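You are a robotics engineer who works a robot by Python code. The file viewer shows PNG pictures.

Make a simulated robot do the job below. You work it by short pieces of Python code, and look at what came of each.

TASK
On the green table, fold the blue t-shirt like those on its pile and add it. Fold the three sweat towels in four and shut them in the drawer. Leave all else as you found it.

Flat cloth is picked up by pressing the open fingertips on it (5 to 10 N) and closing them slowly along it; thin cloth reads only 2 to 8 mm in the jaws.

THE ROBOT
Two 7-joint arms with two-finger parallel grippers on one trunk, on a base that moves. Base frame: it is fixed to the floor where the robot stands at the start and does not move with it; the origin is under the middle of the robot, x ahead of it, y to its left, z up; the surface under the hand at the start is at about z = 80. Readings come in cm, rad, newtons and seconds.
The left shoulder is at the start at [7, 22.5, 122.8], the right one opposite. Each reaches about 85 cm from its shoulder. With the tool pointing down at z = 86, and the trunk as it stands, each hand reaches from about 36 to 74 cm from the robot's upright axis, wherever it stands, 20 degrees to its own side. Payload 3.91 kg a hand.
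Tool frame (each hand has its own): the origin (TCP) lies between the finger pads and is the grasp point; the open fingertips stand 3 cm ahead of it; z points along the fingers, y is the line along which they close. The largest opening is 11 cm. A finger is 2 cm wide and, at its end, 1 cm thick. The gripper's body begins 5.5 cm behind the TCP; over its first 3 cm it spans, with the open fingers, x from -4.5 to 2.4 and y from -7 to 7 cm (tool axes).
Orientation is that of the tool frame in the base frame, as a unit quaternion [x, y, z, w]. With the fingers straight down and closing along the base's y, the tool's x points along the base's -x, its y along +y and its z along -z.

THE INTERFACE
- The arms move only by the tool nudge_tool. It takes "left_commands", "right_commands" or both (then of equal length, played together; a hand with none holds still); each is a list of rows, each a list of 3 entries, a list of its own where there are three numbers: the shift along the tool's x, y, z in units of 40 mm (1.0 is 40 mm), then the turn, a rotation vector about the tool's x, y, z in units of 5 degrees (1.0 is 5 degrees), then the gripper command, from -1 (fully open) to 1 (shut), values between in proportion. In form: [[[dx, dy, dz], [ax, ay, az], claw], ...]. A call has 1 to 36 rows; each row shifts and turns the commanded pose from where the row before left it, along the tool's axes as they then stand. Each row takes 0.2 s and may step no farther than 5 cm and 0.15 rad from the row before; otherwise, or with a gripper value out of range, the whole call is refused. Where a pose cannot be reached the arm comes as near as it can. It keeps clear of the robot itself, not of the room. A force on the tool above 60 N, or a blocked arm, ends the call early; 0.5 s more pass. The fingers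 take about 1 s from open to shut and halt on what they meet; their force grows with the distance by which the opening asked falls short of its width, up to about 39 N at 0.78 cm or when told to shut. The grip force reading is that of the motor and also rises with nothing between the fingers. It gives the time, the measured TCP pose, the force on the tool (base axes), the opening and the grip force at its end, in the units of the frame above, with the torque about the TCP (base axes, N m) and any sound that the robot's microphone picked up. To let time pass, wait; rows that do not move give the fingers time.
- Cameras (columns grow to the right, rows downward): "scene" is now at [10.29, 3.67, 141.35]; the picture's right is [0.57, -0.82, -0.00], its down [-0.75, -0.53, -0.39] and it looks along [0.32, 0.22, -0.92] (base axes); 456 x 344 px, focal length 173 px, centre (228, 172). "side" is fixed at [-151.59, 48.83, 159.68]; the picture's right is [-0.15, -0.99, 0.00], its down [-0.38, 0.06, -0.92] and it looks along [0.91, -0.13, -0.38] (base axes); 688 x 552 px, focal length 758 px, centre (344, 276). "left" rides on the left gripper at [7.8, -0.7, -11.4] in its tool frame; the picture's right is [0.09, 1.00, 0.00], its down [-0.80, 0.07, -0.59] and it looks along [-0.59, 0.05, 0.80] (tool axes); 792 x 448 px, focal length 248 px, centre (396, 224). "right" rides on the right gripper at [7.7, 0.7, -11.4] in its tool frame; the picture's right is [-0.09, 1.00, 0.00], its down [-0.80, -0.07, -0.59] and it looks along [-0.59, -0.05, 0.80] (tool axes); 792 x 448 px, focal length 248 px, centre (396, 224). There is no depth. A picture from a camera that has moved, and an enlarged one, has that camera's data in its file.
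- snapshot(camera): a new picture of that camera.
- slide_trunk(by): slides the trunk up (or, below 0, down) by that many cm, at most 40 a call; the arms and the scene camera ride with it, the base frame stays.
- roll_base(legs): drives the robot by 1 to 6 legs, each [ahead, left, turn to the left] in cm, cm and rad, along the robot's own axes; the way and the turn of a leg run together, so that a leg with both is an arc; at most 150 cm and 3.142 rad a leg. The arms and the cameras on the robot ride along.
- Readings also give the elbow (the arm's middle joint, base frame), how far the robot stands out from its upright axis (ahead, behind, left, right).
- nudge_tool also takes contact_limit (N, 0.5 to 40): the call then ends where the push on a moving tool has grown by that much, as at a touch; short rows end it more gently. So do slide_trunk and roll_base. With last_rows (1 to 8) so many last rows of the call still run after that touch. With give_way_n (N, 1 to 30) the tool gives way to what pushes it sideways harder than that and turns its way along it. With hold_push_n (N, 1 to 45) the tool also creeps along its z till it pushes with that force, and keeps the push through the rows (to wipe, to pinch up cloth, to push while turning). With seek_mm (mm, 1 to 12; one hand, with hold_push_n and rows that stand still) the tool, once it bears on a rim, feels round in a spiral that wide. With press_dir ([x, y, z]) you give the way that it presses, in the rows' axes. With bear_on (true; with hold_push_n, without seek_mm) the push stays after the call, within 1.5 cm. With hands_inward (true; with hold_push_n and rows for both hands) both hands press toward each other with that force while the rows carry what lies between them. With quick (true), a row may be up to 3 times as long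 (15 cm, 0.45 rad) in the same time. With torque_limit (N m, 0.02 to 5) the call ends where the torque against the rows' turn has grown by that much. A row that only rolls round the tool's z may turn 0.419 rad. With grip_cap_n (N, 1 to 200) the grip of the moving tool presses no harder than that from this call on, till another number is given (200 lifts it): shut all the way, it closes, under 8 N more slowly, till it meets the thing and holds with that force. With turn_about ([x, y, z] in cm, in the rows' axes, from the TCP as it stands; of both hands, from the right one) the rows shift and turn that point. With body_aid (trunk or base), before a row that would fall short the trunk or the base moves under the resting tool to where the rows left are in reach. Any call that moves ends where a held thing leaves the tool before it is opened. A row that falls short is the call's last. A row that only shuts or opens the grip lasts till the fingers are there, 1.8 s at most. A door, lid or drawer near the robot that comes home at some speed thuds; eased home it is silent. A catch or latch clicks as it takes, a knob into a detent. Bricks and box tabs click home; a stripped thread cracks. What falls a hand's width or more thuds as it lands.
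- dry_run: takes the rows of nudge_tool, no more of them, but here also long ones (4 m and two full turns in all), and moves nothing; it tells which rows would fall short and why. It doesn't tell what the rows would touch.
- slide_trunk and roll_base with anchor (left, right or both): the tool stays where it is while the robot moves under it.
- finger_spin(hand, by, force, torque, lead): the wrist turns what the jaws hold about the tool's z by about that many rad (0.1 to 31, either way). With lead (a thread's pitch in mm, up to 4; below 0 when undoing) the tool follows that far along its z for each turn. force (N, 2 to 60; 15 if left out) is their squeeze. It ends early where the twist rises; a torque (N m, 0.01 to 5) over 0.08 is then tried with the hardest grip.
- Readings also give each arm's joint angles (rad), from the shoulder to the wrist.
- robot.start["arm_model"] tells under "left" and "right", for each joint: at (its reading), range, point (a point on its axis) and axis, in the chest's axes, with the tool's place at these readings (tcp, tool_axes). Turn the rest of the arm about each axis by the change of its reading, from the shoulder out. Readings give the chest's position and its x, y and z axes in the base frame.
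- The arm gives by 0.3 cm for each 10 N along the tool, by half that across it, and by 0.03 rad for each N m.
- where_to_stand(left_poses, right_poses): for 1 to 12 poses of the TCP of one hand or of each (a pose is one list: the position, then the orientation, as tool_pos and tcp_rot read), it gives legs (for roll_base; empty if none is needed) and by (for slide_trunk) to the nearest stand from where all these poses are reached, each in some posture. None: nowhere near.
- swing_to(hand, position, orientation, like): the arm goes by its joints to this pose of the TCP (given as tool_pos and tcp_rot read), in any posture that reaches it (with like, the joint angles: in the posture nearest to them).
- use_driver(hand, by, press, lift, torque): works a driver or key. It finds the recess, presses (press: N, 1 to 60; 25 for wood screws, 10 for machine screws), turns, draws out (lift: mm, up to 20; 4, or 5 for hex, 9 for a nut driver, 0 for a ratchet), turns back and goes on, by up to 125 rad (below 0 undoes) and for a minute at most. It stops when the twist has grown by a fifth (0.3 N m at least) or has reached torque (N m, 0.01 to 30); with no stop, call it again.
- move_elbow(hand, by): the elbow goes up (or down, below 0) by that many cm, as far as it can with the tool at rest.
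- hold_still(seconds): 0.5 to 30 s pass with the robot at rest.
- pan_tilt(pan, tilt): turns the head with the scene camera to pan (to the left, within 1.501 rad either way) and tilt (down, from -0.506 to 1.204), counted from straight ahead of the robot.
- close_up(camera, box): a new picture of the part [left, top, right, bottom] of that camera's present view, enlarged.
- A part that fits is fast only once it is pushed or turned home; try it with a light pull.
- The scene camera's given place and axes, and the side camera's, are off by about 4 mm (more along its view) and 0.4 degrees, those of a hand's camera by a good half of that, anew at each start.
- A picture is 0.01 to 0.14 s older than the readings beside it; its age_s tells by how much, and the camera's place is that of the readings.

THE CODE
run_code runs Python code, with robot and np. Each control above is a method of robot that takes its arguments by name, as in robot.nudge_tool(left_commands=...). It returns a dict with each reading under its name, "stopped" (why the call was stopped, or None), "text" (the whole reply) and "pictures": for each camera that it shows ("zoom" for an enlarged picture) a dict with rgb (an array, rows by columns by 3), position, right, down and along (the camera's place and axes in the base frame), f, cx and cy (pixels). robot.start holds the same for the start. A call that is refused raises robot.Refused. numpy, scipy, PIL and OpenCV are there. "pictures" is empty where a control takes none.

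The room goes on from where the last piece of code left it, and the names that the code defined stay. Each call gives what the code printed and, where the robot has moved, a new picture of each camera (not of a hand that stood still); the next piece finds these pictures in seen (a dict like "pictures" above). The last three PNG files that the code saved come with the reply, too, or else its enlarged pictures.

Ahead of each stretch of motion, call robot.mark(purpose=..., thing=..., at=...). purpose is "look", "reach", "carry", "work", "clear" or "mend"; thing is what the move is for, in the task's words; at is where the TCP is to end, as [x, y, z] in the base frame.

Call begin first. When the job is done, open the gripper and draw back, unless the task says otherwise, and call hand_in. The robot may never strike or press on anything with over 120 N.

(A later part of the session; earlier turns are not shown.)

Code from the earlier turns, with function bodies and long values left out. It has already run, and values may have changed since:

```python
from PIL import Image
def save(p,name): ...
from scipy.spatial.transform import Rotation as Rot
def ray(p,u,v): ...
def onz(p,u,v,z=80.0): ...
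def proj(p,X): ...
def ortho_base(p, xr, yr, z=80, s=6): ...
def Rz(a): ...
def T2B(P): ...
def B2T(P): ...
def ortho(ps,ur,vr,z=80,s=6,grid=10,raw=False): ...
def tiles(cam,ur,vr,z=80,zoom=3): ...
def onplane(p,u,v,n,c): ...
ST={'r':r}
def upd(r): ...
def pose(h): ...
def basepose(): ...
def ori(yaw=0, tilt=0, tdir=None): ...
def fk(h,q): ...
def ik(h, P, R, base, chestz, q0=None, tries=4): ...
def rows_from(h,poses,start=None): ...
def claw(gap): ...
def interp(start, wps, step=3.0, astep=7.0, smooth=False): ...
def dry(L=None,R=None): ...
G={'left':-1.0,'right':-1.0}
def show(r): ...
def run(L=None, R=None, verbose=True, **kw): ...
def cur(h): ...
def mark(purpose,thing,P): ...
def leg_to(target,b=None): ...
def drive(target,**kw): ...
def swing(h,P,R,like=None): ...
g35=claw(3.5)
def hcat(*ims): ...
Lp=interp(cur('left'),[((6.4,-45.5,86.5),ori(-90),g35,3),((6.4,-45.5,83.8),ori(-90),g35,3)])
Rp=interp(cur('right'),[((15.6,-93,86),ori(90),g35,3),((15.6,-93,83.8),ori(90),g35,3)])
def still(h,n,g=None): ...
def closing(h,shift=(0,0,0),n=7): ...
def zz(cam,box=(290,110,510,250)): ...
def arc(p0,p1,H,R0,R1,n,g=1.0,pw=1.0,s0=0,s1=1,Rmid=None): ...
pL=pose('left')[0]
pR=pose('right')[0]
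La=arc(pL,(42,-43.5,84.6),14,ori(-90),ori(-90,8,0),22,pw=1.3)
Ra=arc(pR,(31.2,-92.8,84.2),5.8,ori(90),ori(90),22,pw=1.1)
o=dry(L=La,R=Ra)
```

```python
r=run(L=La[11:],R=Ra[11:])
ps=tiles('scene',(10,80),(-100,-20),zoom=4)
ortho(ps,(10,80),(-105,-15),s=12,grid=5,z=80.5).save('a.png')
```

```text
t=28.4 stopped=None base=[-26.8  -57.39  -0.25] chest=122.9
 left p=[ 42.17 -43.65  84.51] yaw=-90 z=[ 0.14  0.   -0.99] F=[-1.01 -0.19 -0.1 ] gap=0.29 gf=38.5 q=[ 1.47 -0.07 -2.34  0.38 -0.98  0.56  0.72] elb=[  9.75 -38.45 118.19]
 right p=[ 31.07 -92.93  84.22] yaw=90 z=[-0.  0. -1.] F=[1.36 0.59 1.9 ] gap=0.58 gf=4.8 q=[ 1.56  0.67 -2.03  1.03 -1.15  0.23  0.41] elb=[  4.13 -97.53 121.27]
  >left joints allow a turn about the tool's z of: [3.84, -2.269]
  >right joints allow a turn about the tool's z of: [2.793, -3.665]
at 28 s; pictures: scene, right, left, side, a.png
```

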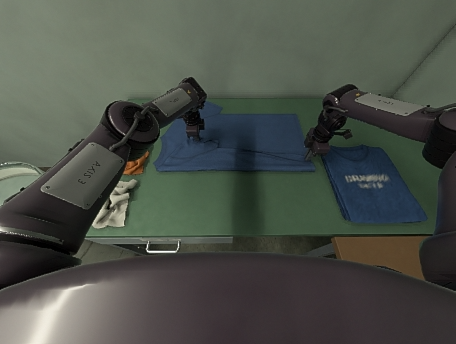

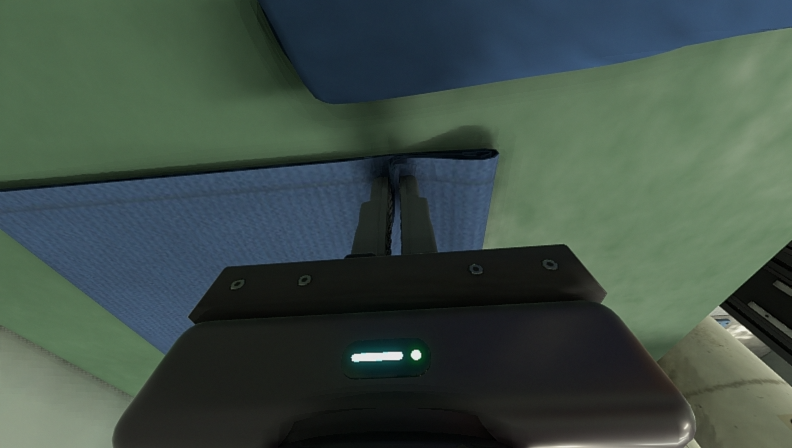

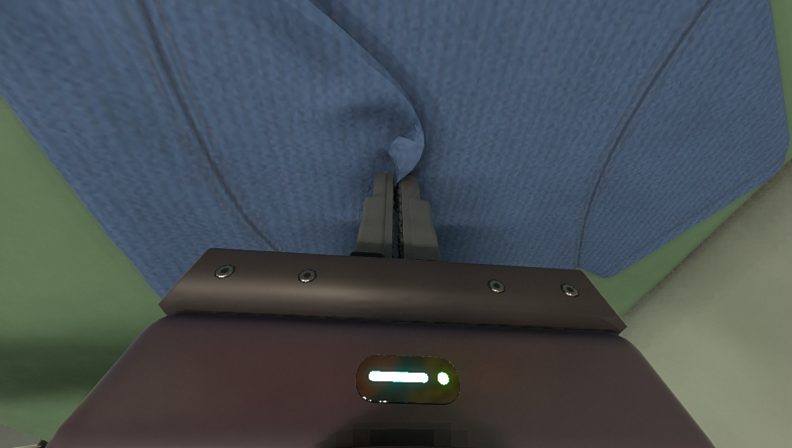

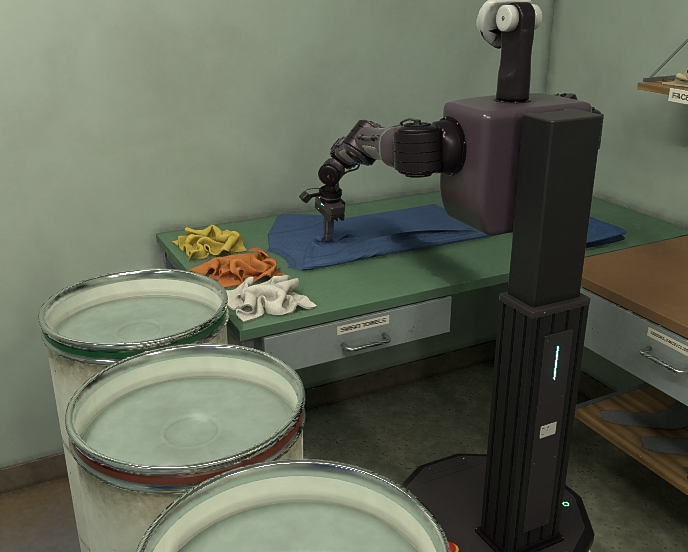

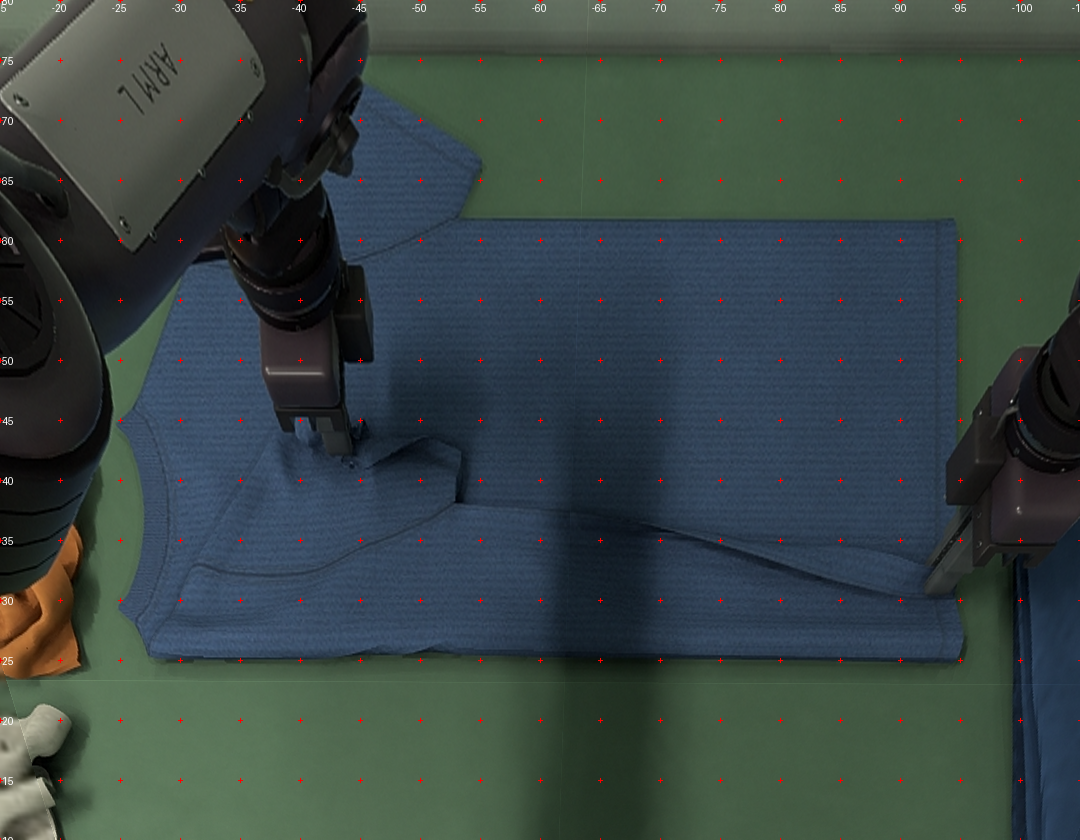

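```python
pL,RL,_=cur('left');pR,RR,_=cur('right')
g4=claw(4.0)
Lp=interp(cur('left'),[(pL+[0.2,0,0.3],ori(-90,9,0),g4,2),(pL+[2,0,0.5],ori(-90,13,0),g4,3),(pL+[5,0,1.0],ori(-90,20,0),g4,3),(pL+[5,0,8],ori(-90,20,0),g4,4)])
Rp=interp(cur('right'),[(pR+[0.2,0,0.3],RR,g4,2),(pR+[2,0,0.4],RR,g4,3),(pR+[5.5,0,0.7],RR,g4,3),(pR+[7,0,7],RR,g4,4)])
o=dry(L=Lp,R=Rp); print(o['text'])
if 'short' not in o['text']:
    mark('clear','blue t-shirt',Lp[-1][0])
    r=run(L=Lp,R=Rp)
    ps=tiles('scene',(10,80),(-100,-20),zoom=4)
    ortho(ps,(10,80),(-105,-15),s=12,grid=5,z=80.5).save('a.png')
```

```text
every row is in reach
t=32.0 stopped=None base=[-26.81 -57.4   -0.25] chest=122.5
 left p=[ 46.83 -43.55  92.61] yaw=-90 z=[ 0.33 -0.   -0.94] F=[-0.25  0.51 -0.3 ] gap=4.00 gf=0.1 q=[ 1.65  0.06 -2.22  0.6  -0.94  0.35  0.75] elb=[ 10.1  -35.33 124.01]
 right p=[ 38.36 -93.03  91.04] yaw=90 z=[-0.  0. -1.] F=[ 0.63 -0.   -0.4 ] gap=3.97 gf=0.0 q=[ 1.6   0.29 -2.3   0.41 -1.25  0.66  0.22] elb=[  8.81 -87.42 122.3 ]
  >left joints allow a turn about the tool's z of: [4.014, -6.283]
  >right joints allow a turn about the tool's z of: [2.793, -3.491]
at 32 s; pictures: scene, right, left, side, a.png
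```

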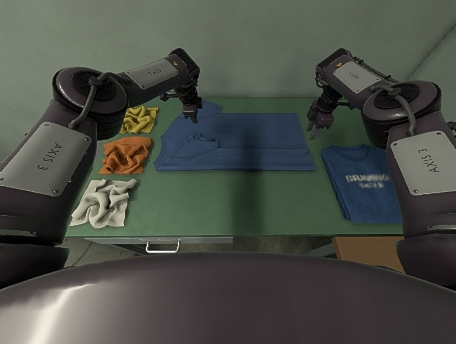

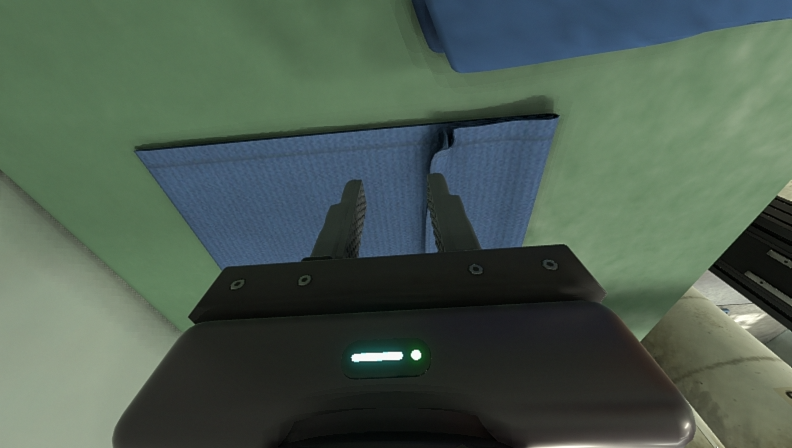

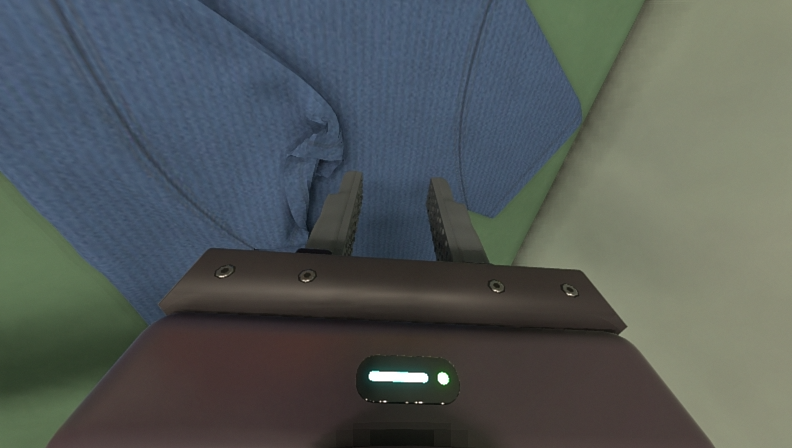

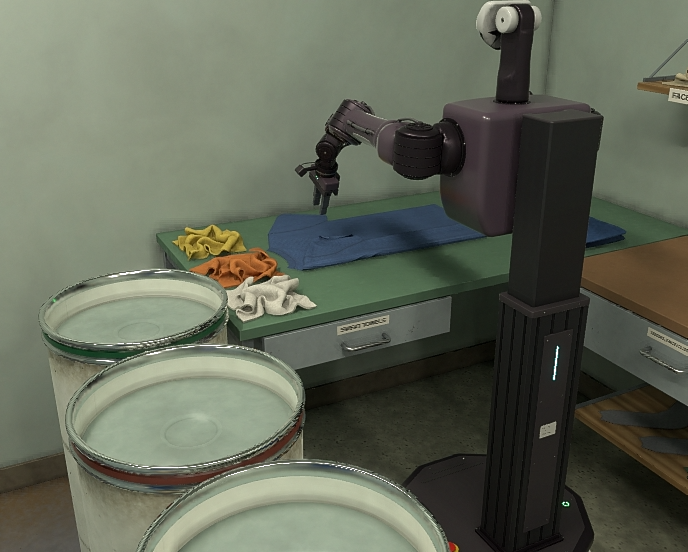

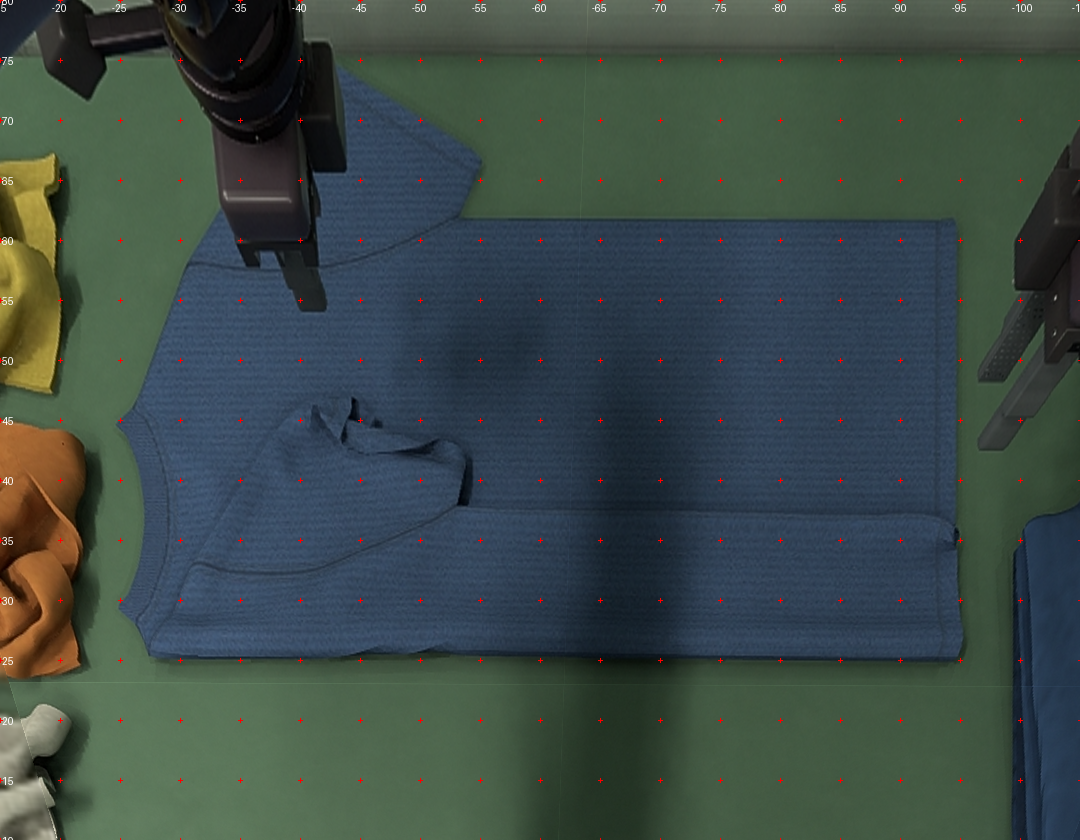

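```python
sd=robot.snapshot(camera='side')['pictures']['side']
z=robot.close_up(camera='side',box=[430,200,620,352])['pictures']['zoom']; save(z,'a.png')
for zc in (86,88,90):
    print(zc,[B2T(onz(sd,u,v,zc))[:2]-basepose()[:2] for u,v in [(499,296),(531,313),(589,301)]])
for ub in (-10,-8):
  b=(ub,-58,0)
  q=np.array(ST['r']['left_joint angles'])
  for P,R in [((71,-45,83),ori(0,25)),((70,-45,83),ori(-30,25)),((69,-45,83),ori(-30,20)),((68,-45,83),ori(-90,15,0)),((33,-45,85),ori(0))]:
    e,q,pts=ik('left',P,R,b,122.5,q); print(ub,P,round(e,2),q,pts[3])
  q=np.array(ST['r']['right_joint angles'])
  for P,R in [((59,-93,83),ori(90)),((59,-93,83),ori(90,4,0)),((44,-93,85),ori(90))]:
    e,q,pts=ik('right',P,R,b,122.5,q); print(ub,P,round(e,2),q,pts[3])
```

```text
86 [array([3.31, 0.79]), array([-7.56,  0.21]), array([ -8.6, -16.2])]
88 [array([-0.21,  3.72]), array([-10.79,   3.15]), array([-11.79, -12.81])]
90 [array([-3.73,  6.64]), array([-14.01,   6.09]), array([-14.99,  -9.42])]
-10 (71, -45, 83) 3.79 [ 1.16 -0.13 -0.14  0.12 -0.   -0.76  0.19] [ 24.72 -39.25 112.52]
-10 (70, -45, 83) 3.42 [ 1.16 -0.1   0.2   0.12 -0.   -0.81 -0.55] [ 24.9  -37.74 112.53]
-10 (69, -45, 83) 3.48 [ 1.17 -0.11  0.14  0.12 -0.   -0.88 -0.5 ] [ 24.98 -38.02 112.83]
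-10 (68, -45, 83) 3.39 [ 1.18 -0.13 -0.1   0.12 -0.   -0.94 -1.4 ] [ 24.9  -39.3  113.06]
-10 (33, -45, 85) 0.0 [ 0.14  0.17 -0.51  1.87  0.58 -1.98 -0.05] [  2.7  -30.9   93.42]
-10 (59, -93, 83) 0.54 [ 1.18  0.19  0.07  0.12 -0.   -1.3  -1.77] [ 24.7  -85.89 113.23]
-10 (59, -93, 83) 0.0 [ 1.05  0.2   0.09  0.35 -0.15 -1.34 -1.64] [ 23.16 -86.27 109.64]
-10 (44, -93, 85) 0.0 [ 0.5   0.01  0.52  1.36 -0.8  -1.9  -1.27] [ 12.6  -81.35  97.01]
-8 (71, -45, 83) 2.21 [ 1.15 -0.13 -0.15  0.12 -0.   -0.79  0.2 ] [ 26.68 -39.39 112.47]
-8 (70, -45, 83) 1.86 [ 1.16 -0.1   0.2   0.12 -0.   -0.84 -0.55] [ 26.88 -37.76 112.48]
-8 (69, -45, 83) 1.95 [ 1.17 -0.11  0.14  0.12 -0.   -0.92 -0.5 ] [ 26.96 -38.07 112.78]
-8 (68, -45, 83) 1.89 [ 1.17 -0.14 -0.1   0.12 -0.   -0.99 -1.4 ] [ 26.86 -39.43 113.01]
-8 (33, -45, 85) 0.0 [ 0.07  0.18 -0.5   1.95  0.51 -1.98  0.01] [  2.67 -30.64  93.12]
-8 (59, -93, 83) 0.0 [ 1.22  0.27 -0.1   0.05 -0.58 -1.23 -1.23] [ 26.61 -87.79 114.39]
-8 (59, -93, 83) 0.0 [ 1.18  0.31 -0.24  0.15 -0.86 -1.1  -0.94] [ 25.99 -88.78 113.36]
-8 (44, -93, 85) 0.0 [ 0.48 -0.05  0.61  1.43 -0.93 -1.96 -1.22] [ 14.02 -79.75  96.63]
at 32 s; pictures: a.png
```

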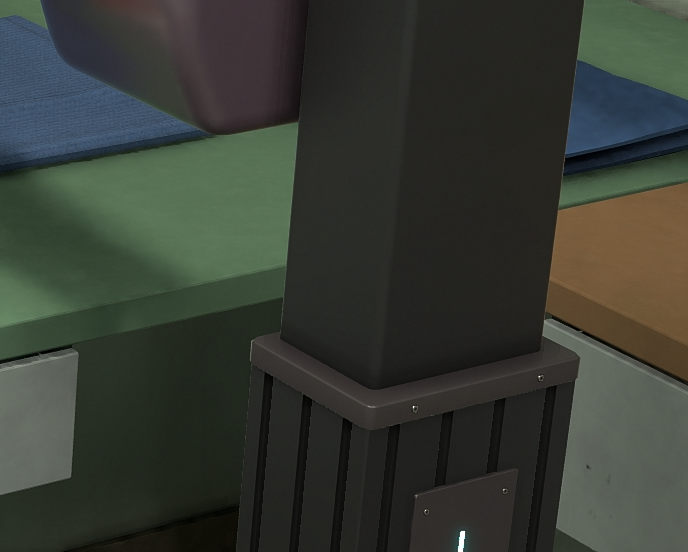

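```python
def tcp_for_tip(tip,R): return np.array(tip,float)-3*R.apply([0,0,1])
D=23.0
RLf=ori(0,20); PLf=tcp_for_tip((72,-43.4,86),RLf)
Lp=interp(cur('left'),[(PLf-[D,0,0],RLf,g35)],astep=8)
Rp=interp(cur('right'),[((59.2-D,-93,89),ori(90),g35,len(Lp))])
o=dry(L=Lp,R=Rp); print(o['text'])
if 'short' not in o['text']:
    mark('reach','blue t-shirt',PLf)
    r=run(L=Lp,R=Rp)
    r=drive((-26.8+D,-57.4,0))
    pl=robot.snapshot(camera='left')['pictures']['left']; pr=robot.snapshot(camera='right')['pictures']['right']
    hcat(ortho(pl,(55,80),(-58,-33),s=20,grid=5,z=80.3),ortho(pr,(45,70),(-105,-80),s=20,grid=5,z=80.3)).save('a.png')
```

```text
every row is in reach
t=35.7 stopped=None base=[-26.8  -57.39  -0.25] chest=122.9
 left p=[ 47.99 -43.64  88.77] yaw=0 z=[ 0.35 -0.01 -0.94] F=[ 1.3   0.72 -0.6 ] gap=3.50 gf=0.1 q=[ 1.47 -0.1  -2.3   0.23 -0.89  0.46  2.25] elb=[  9.41 -39.31 118.43]
 right p=[ 35.86 -93.    89.05] yaw=90 z=[ 0. -0. -1.] F=[-0.95  0.    1.  ] gap=3.47 gf=0.0 q=[ 1.62  0.49 -2.11  0.74 -1.23  0.4   0.3 ] elb=[  7.36 -92.36 123.07]
  >left joints allow a turn about the tool's z of: [5.585, -0.698]
  >right joints allow a turn about the tool's z of: [2.967, -3.491]
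t=38.6 stopped=None base=[ -4.57 -57.87   0.26] chest=122.9
 left p=[ 70.56 -42.97  88.79] yaw=1 z=[ 0.34 -0.   -0.94] F=[-0.63  0.64 -0.6 ] gap=3.50 gf=0.0 q=[ 1.46 -0.11 -2.32  0.22 -0.89  0.48  2.26] elb=[ 31.47 -39.55 118.65]
 right p=[ 58.63 -92.56  89.02] yaw=90 z=[-0. -0. -1.] F=[-0.03 -0.09  0.2 ] gap=3.47 gf=0.1 q=[ 1.62  0.49 -2.11  0.74 -1.23  0.4   0.3 ] elb=[ 29.44 -92.47 122.8 ]
at 39 s; pictures: scene, right, left, side, a.png
```

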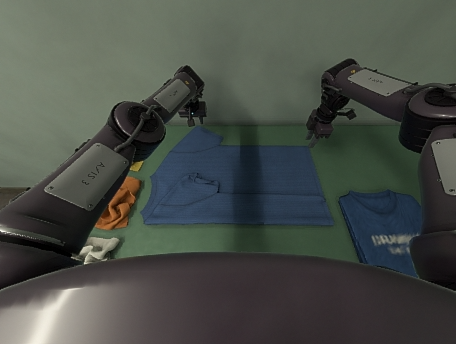

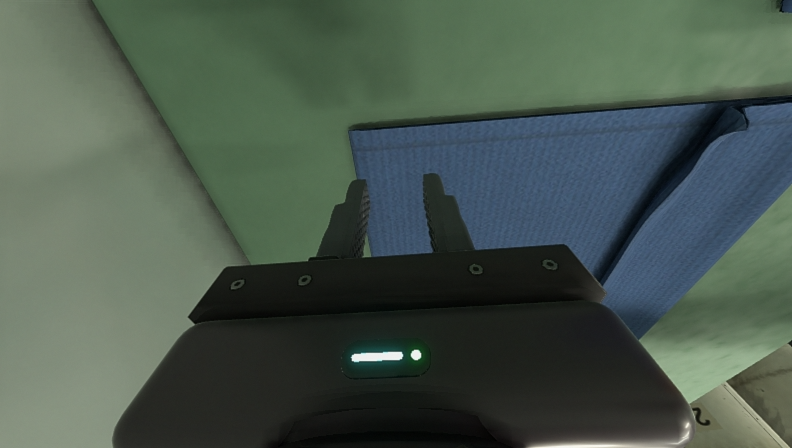

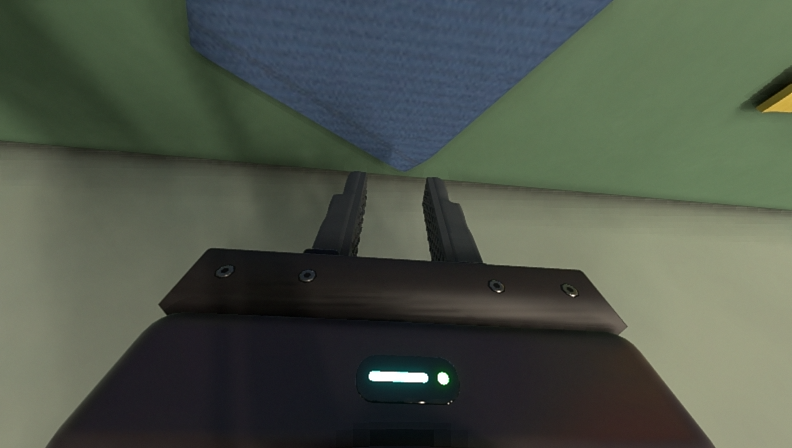

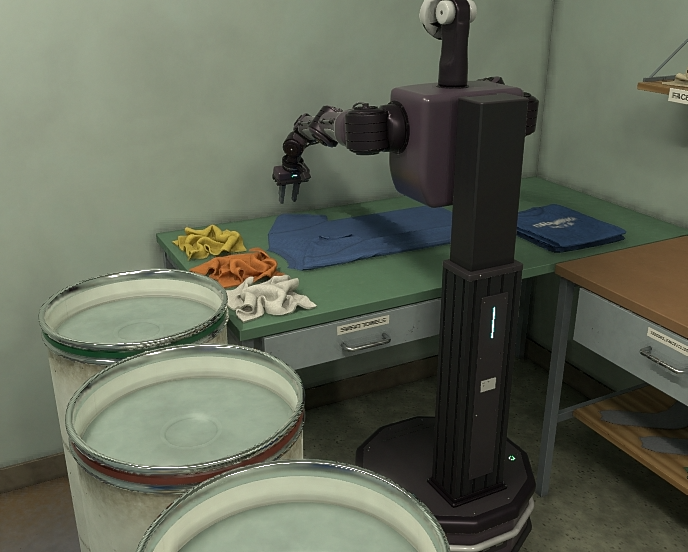

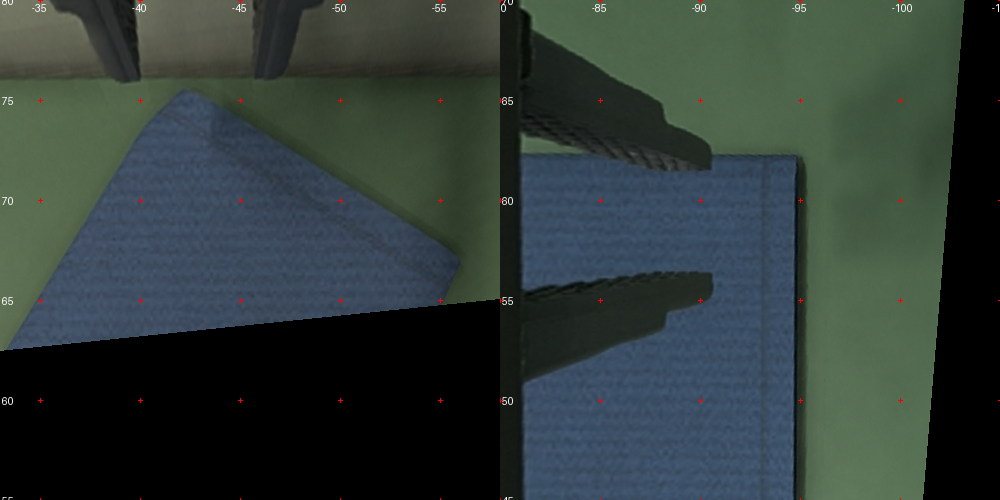

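```python
zz('right',(660,70,792,160)).save('a.png')
z=robot.close_up(camera='scene',box=[165,150,245,210])['pictures']['zoom']; save(z,'b.png')
RLf=ori(0,23); PLg=tcp_for_tip((72,-43.6,81.2),RLf)
Lp=interp(cur('left'),[(PLg,RLf,g35,5)])
Rp=interp(cur('right'),[((59.4,-93,83.8),ori(90),g35,5)])
for endR in (ori(0,-15),ori(0,0),ori(-15,-10,0)):
    La=arc(PLg-[0,0,.5],tcp_for_tip((30.5,-43.6,82),endR),16,RLf,endR,24,pw=1.3)
    Ra=arc((58,-93,83.3),(44.6,-93,84.2),5.5,ori(90),ori(90),24,pw=1.1)
    print(dry(L=Lp+La,R=Rp+Ra)['text'])
```

```text
every row is in reach
every row is in reach
every row is in reach
at 39 s; pictures: scene, side, a.png, b.png
```

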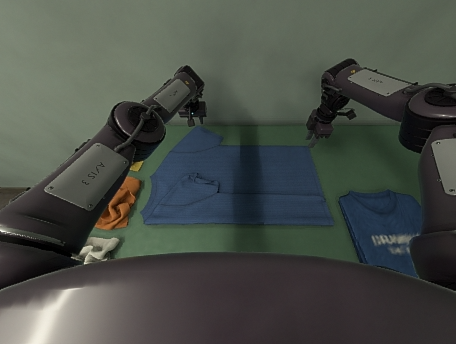

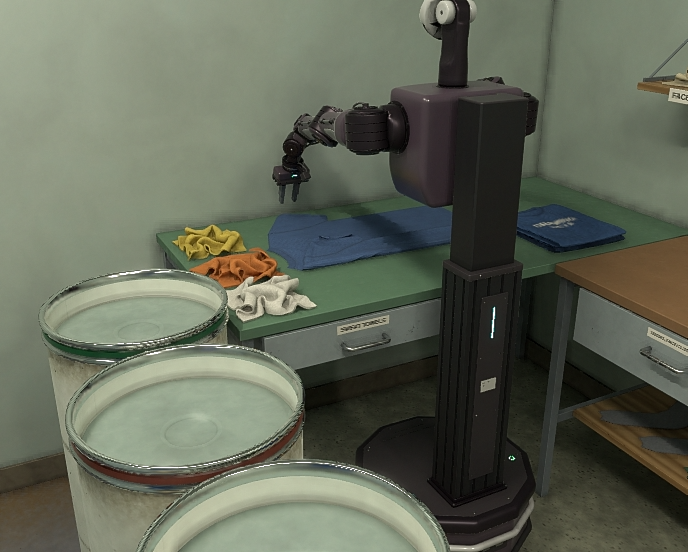

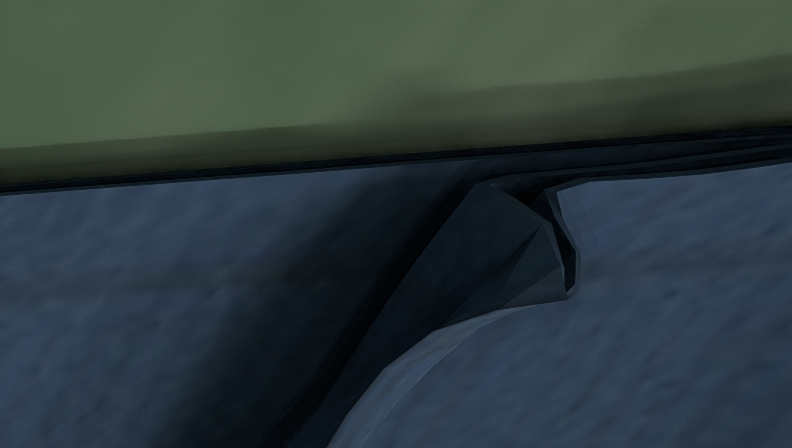

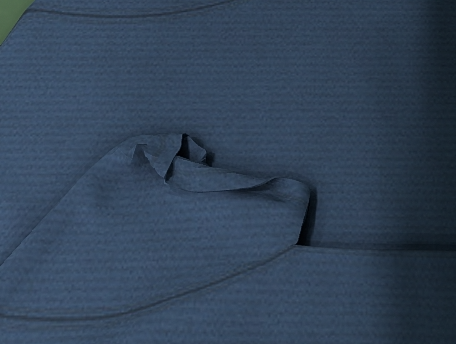

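```python
mark('reach','blue t-shirt',PLg)
r=run(L=Lp,R=Rp,verbose=False)
r=run(L=still('left',4),R=still('right',4),hold_push_n=7)
mark('work','blue t-shirt',pose('left')[0])
r=run(L=closing('left'),R=closing('right',(-1.4,0,0)),hold_push_n=7)
hcat(zz('left'),zz('right')).save('a.png')
```

```text
t=42.2 stopped=None base=[ -4.55 -57.87   0.26] chest=122.8
 left p=[ 70.73 -43.52  83.43] yaw=-0 z=[ 0.39  0.   -0.92] F=[0.32 0.63 0.1 ] gap=3.50 gf=0.0 q=[ 1.36 -0.13 -2.52  0.2  -0.66  0.51  2.47] elb=[ 31.06 -39.92 115.19]
 right p=[ 59.53 -92.86  83.3 ] yaw=90 z=[ 0. -0. -1.] F=[1.08 0.06 2.2 ] gap=3.47 gf=0.0 q=[ 1.46  0.34 -2.2   0.45 -1.13  0.53  0.26] elb=[ 30.82 -88.45 118.58]
  >left hand out of reach, approached as far as the arm can: row 3 (row 3: joint 3 at its end (1 is at the shoulder); short by 0.0 cm and 0.0 rad)
  >left joints allow a turn about the tool's z of: [0.0, -0.524]
  >right joints allow a turn about the tool's z of: [2.793, -3.491]
t=43.0 stopped=None base=[ -4.55 -57.87   0.26] chest=122.8
 left p=[ 70.59 -43.48  83.6 ] yaw=0 z=[ 0.39  0.   -0.92] F=[-0.19 -0.25 -0.1 ] gap=2.93 gf=0.3 q=[ 1.36 -0.13 -2.53  0.2  -0.66  0.52  2.48] elb=[ 30.57 -40.03 114.89]
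 right p=[ 59.21 -92.92  83.3 ] yaw=90 z=[ 0.01  0.   -1.  ] F=[ 0.63 -0.    7.  ] gap=2.85 gf=0.1 q=[ 1.46  0.37 -2.17  0.49 -1.13  0.49  0.27] elb=[ 30.63 -89.09 118.53]
  >left hand out of reach, approached as far as the arm can: row 1 (row 1: joint 3 at its end (1 is at the shoulder); short by 0.0 cm and 0.0 rad)
  >left joints allow a turn about the tool's z of: [0.0, -0.524]
  >right joints allow a turn about the tool's z of: [2.793, -3.491]
at 43 s; pictures: scene, right, left, side, a.png
```

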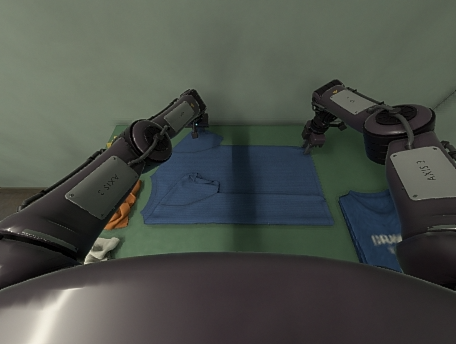

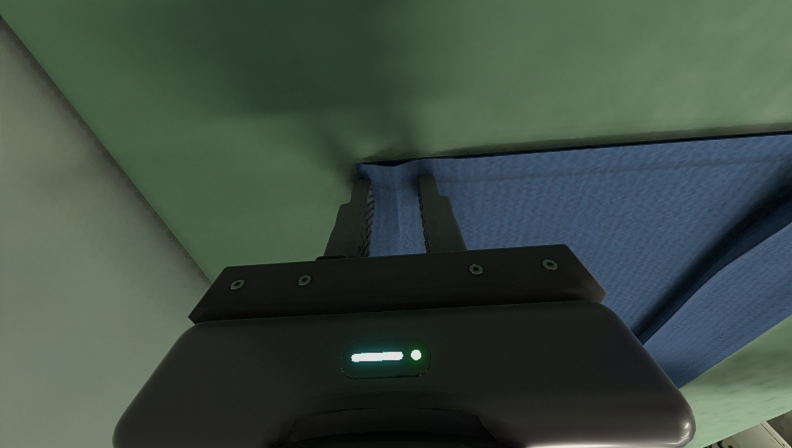

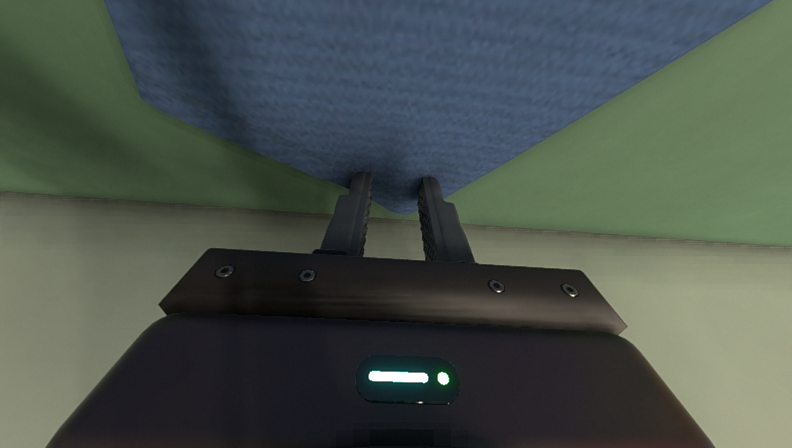

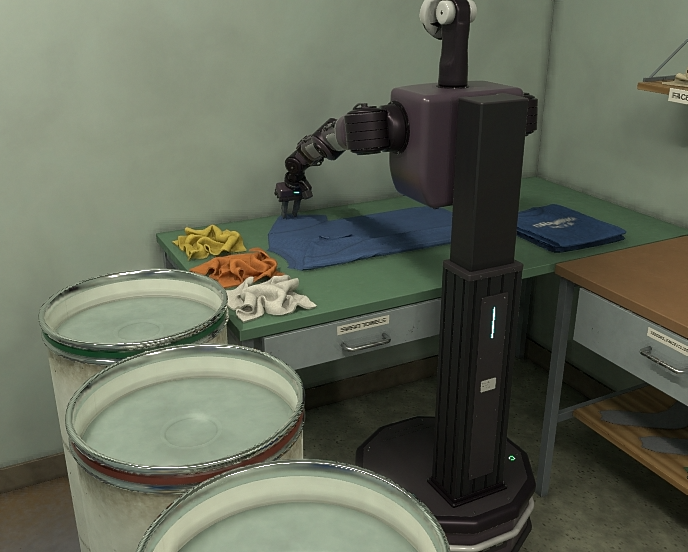

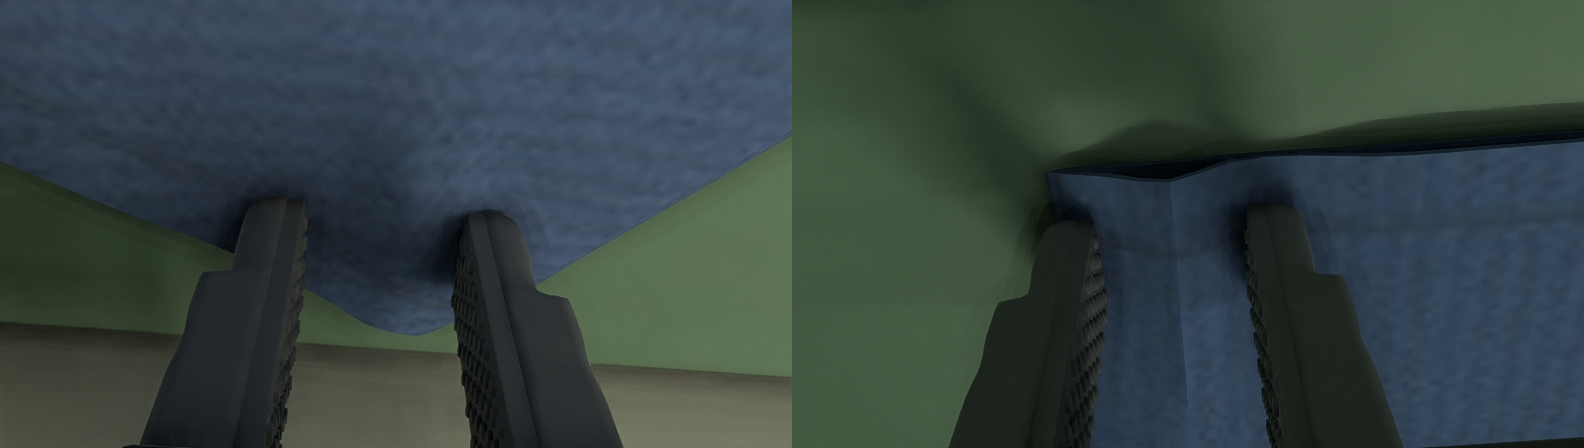

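```python
G['left']=claw(3.0);G['right']=claw(3.0)
RLf=ori(0,28); PLg=tcp_for_tip((71.2,-43.6,80.95),RLf)
Lp=interp(cur('left'),[(PLg,RLf,g35,3)])
o=dry(L=Lp+[(PLg+1.0*RLf.apply([0,0,1]),RLf,g35)]); print(o['text'])
if 'short' not in o['text']:
    mark('mend','blue t-shirt',PLg)
    r=run(L=Lp,verbose=False)
    r=run(L=still('left',4),hold_push_n=7)
```

```text
every row is in reach
t=46.1 stopped=None base=[ -4.55 -57.87   0.26] chest=122.9
 left p=[ 70.37 -43.64  83.26] yaw=-0 z=[ 0.47 -0.   -0.88] F=[-1.8  -0.02  5.8 ] gap=3.51 gf=0.1 q=[ 1.42  0.03 -2.17  0.49 -0.71  0.12  2.29] elb=[ 31.65 -35.42 117.36]
 right p=[ 59.16 -92.9   83.3 ] yaw=90 z=[ 0. -0. -1.] F=[0.99 1.04 5.4 ] gap=2.94 gf=0.0 q=[ 1.46  0.36 -2.17  0.47 -1.13  0.5   0.27] elb=[ 30.49 -88.89 118.98]
  >left joints allow a turn about the tool's z of: [5.585, -3.665]
at 46 s; pictures: scene, left, side
```

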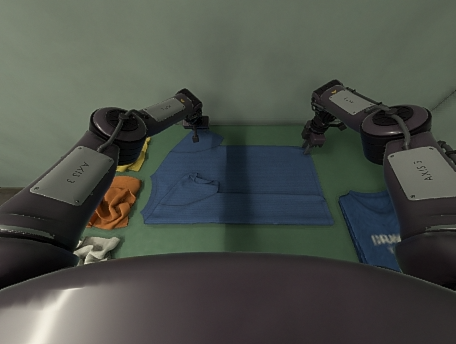

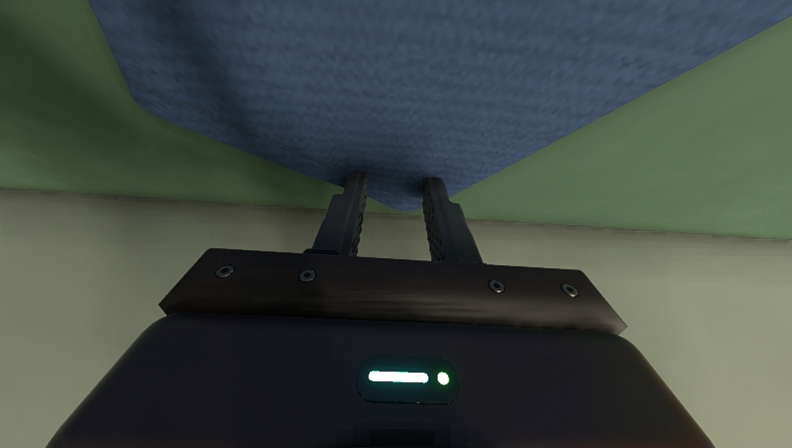

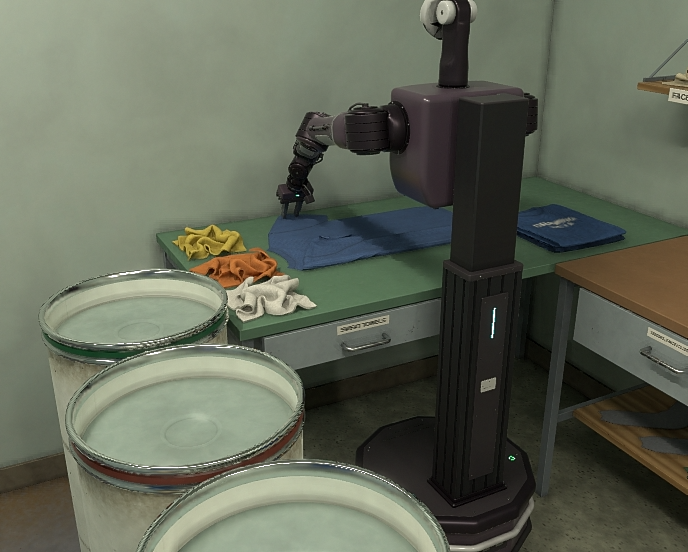

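```python
mark('work','blue t-shirt',pose('left')[0])
r=run(L=closing('left',n=7),R=closing('right',(-1.2,0,0),n=7),hold_push_n=7)
hcat(zz('left'),zz('right')).save('a.png')
```

```text
t=48.0 stopped=None base=[ -4.56 -57.87   0.26] chest=122.9
 left p=[ 70.52 -43.64  83.39] yaw=-0 z=[ 0.47 -0.   -0.88] F=[-0.82  0.7   7.5 ] gap=0.26 gf=38.9 q=[ 1.41  0.02 -2.17  0.45 -0.71  0.14  2.28] elb=[ 31.75 -35.84 116.69]
 right p=[ 57.95 -92.92  83.27] yaw=90 z=[ 0.01 -0.   -1.  ] F=[ 1.74 -0.17  6.1 ] gap=0.37 gf=38.9 q=[ 1.49  0.46 -2.1   0.65 -1.13  0.39  0.3 ] elb=[ 29.87 -91.71 119.81]
  >left joints allow a turn about the tool's z of: [5.585, -3.665]
  >right joints allow a turn about the tool's z of: [3.142, -3.665]
at 48 s; pictures: scene, right, left, side, a.png
```

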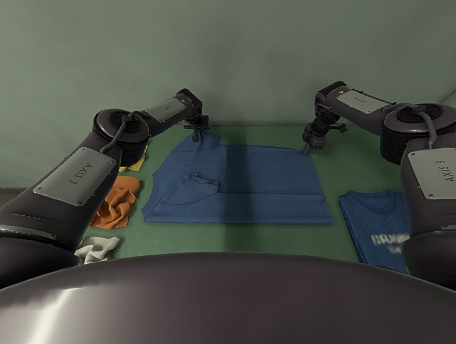

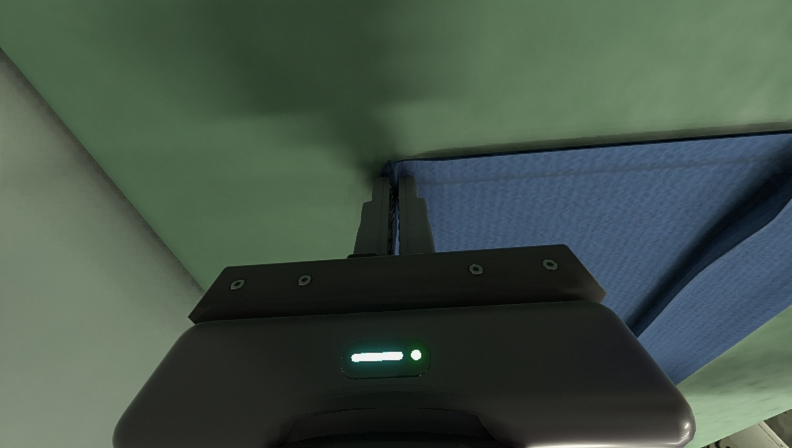

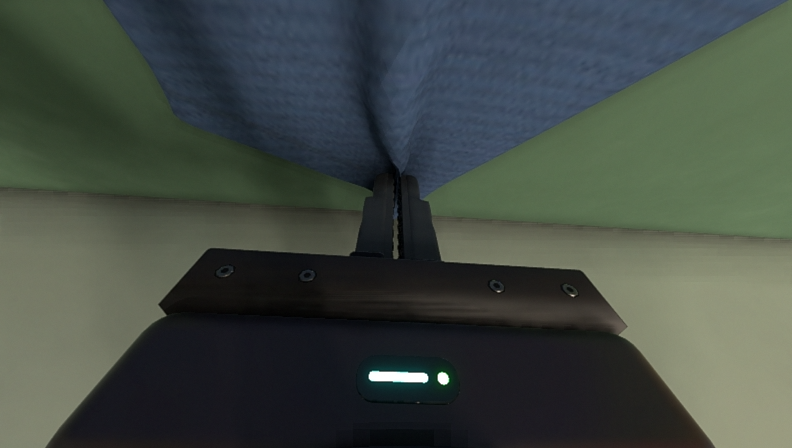

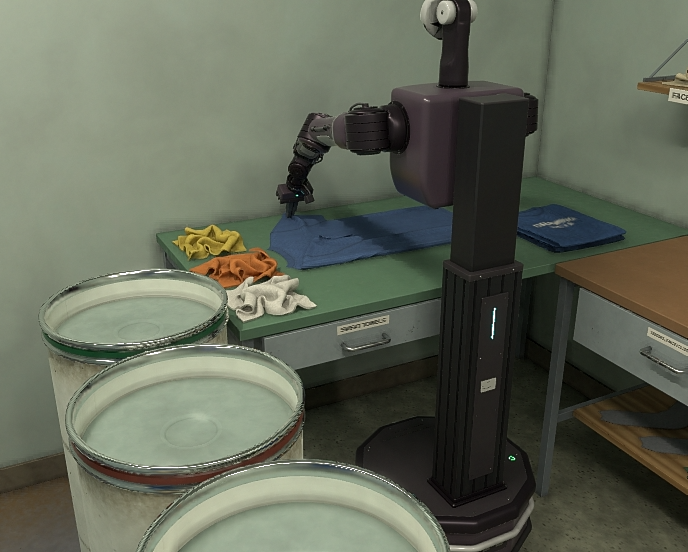

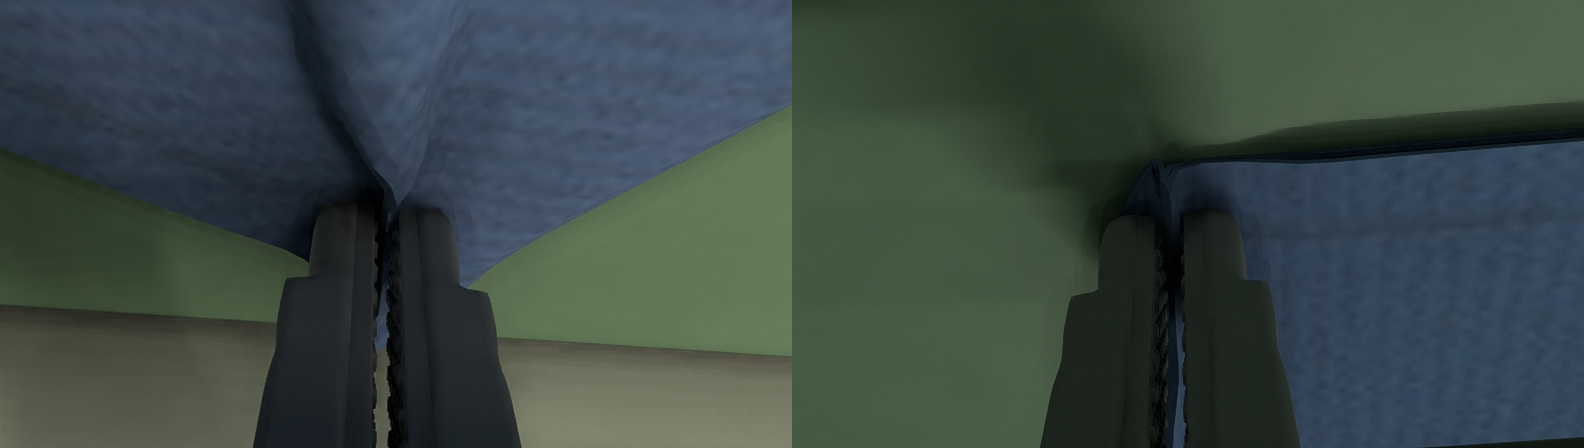

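```python
pL,RL,_=cur('left');pR,RR,_=cur('right')
endR=ori(0,-15)
La=arc(pL,tcp_for_tip((34.3,-43.6,82.2),endR),15,RL,endR,24,pw=1.3)
Ra=arc(pR,(46.0,-92.9,84.3),5.0,RR,ori(90),24,pw=1.1)
o=dry(L=La,R=Ra); print(o['text'])
if 'short' not in o['text']:
    mark('work','blue t-shirt',La[-1][0])
    r=run(L=La,R=Ra)
    ps=tiles('scene',(15,76),(-100,-20),zoom=3)
    ortho(ps,(10,80),(-105,-15),s=12,grid=5,z=80.5).save('a.png')
```

```text
every row is in reach
t=53.9 stopped=None base=[ -4.55 -57.87   0.26] chest=122.8
 left p=[ 34.78 -43.77  84.48] yaw=-0 z=[-0.26 -0.   -0.97] F=[-0.07 -1.14  0.9 ] gap=0.26 gf=38.7 q=[ 1.65  0.53 -2.1   1.76 -1.17  0.22  2.77] elb=[ 28.83 -21.2  123.56]
 right p=[ 45.98 -92.92  83.95] yaw=90 z=[ 0. -0. -1.] F=[-0.12  1.52  2.5 ] gap=0.37 gf=39.3 q=[ 1.58  0.95 -2.    1.46 -1.15  0.04  0.52] elb=[  21.47 -103.41  121.8 ]
  >left joints allow a turn about the tool's z of: [5.934, -0.349]
  >right joints allow a turn about the tool's z of: [2.618, -3.665]
at 54 s; pictures: scene, right, left, side, a.png
```

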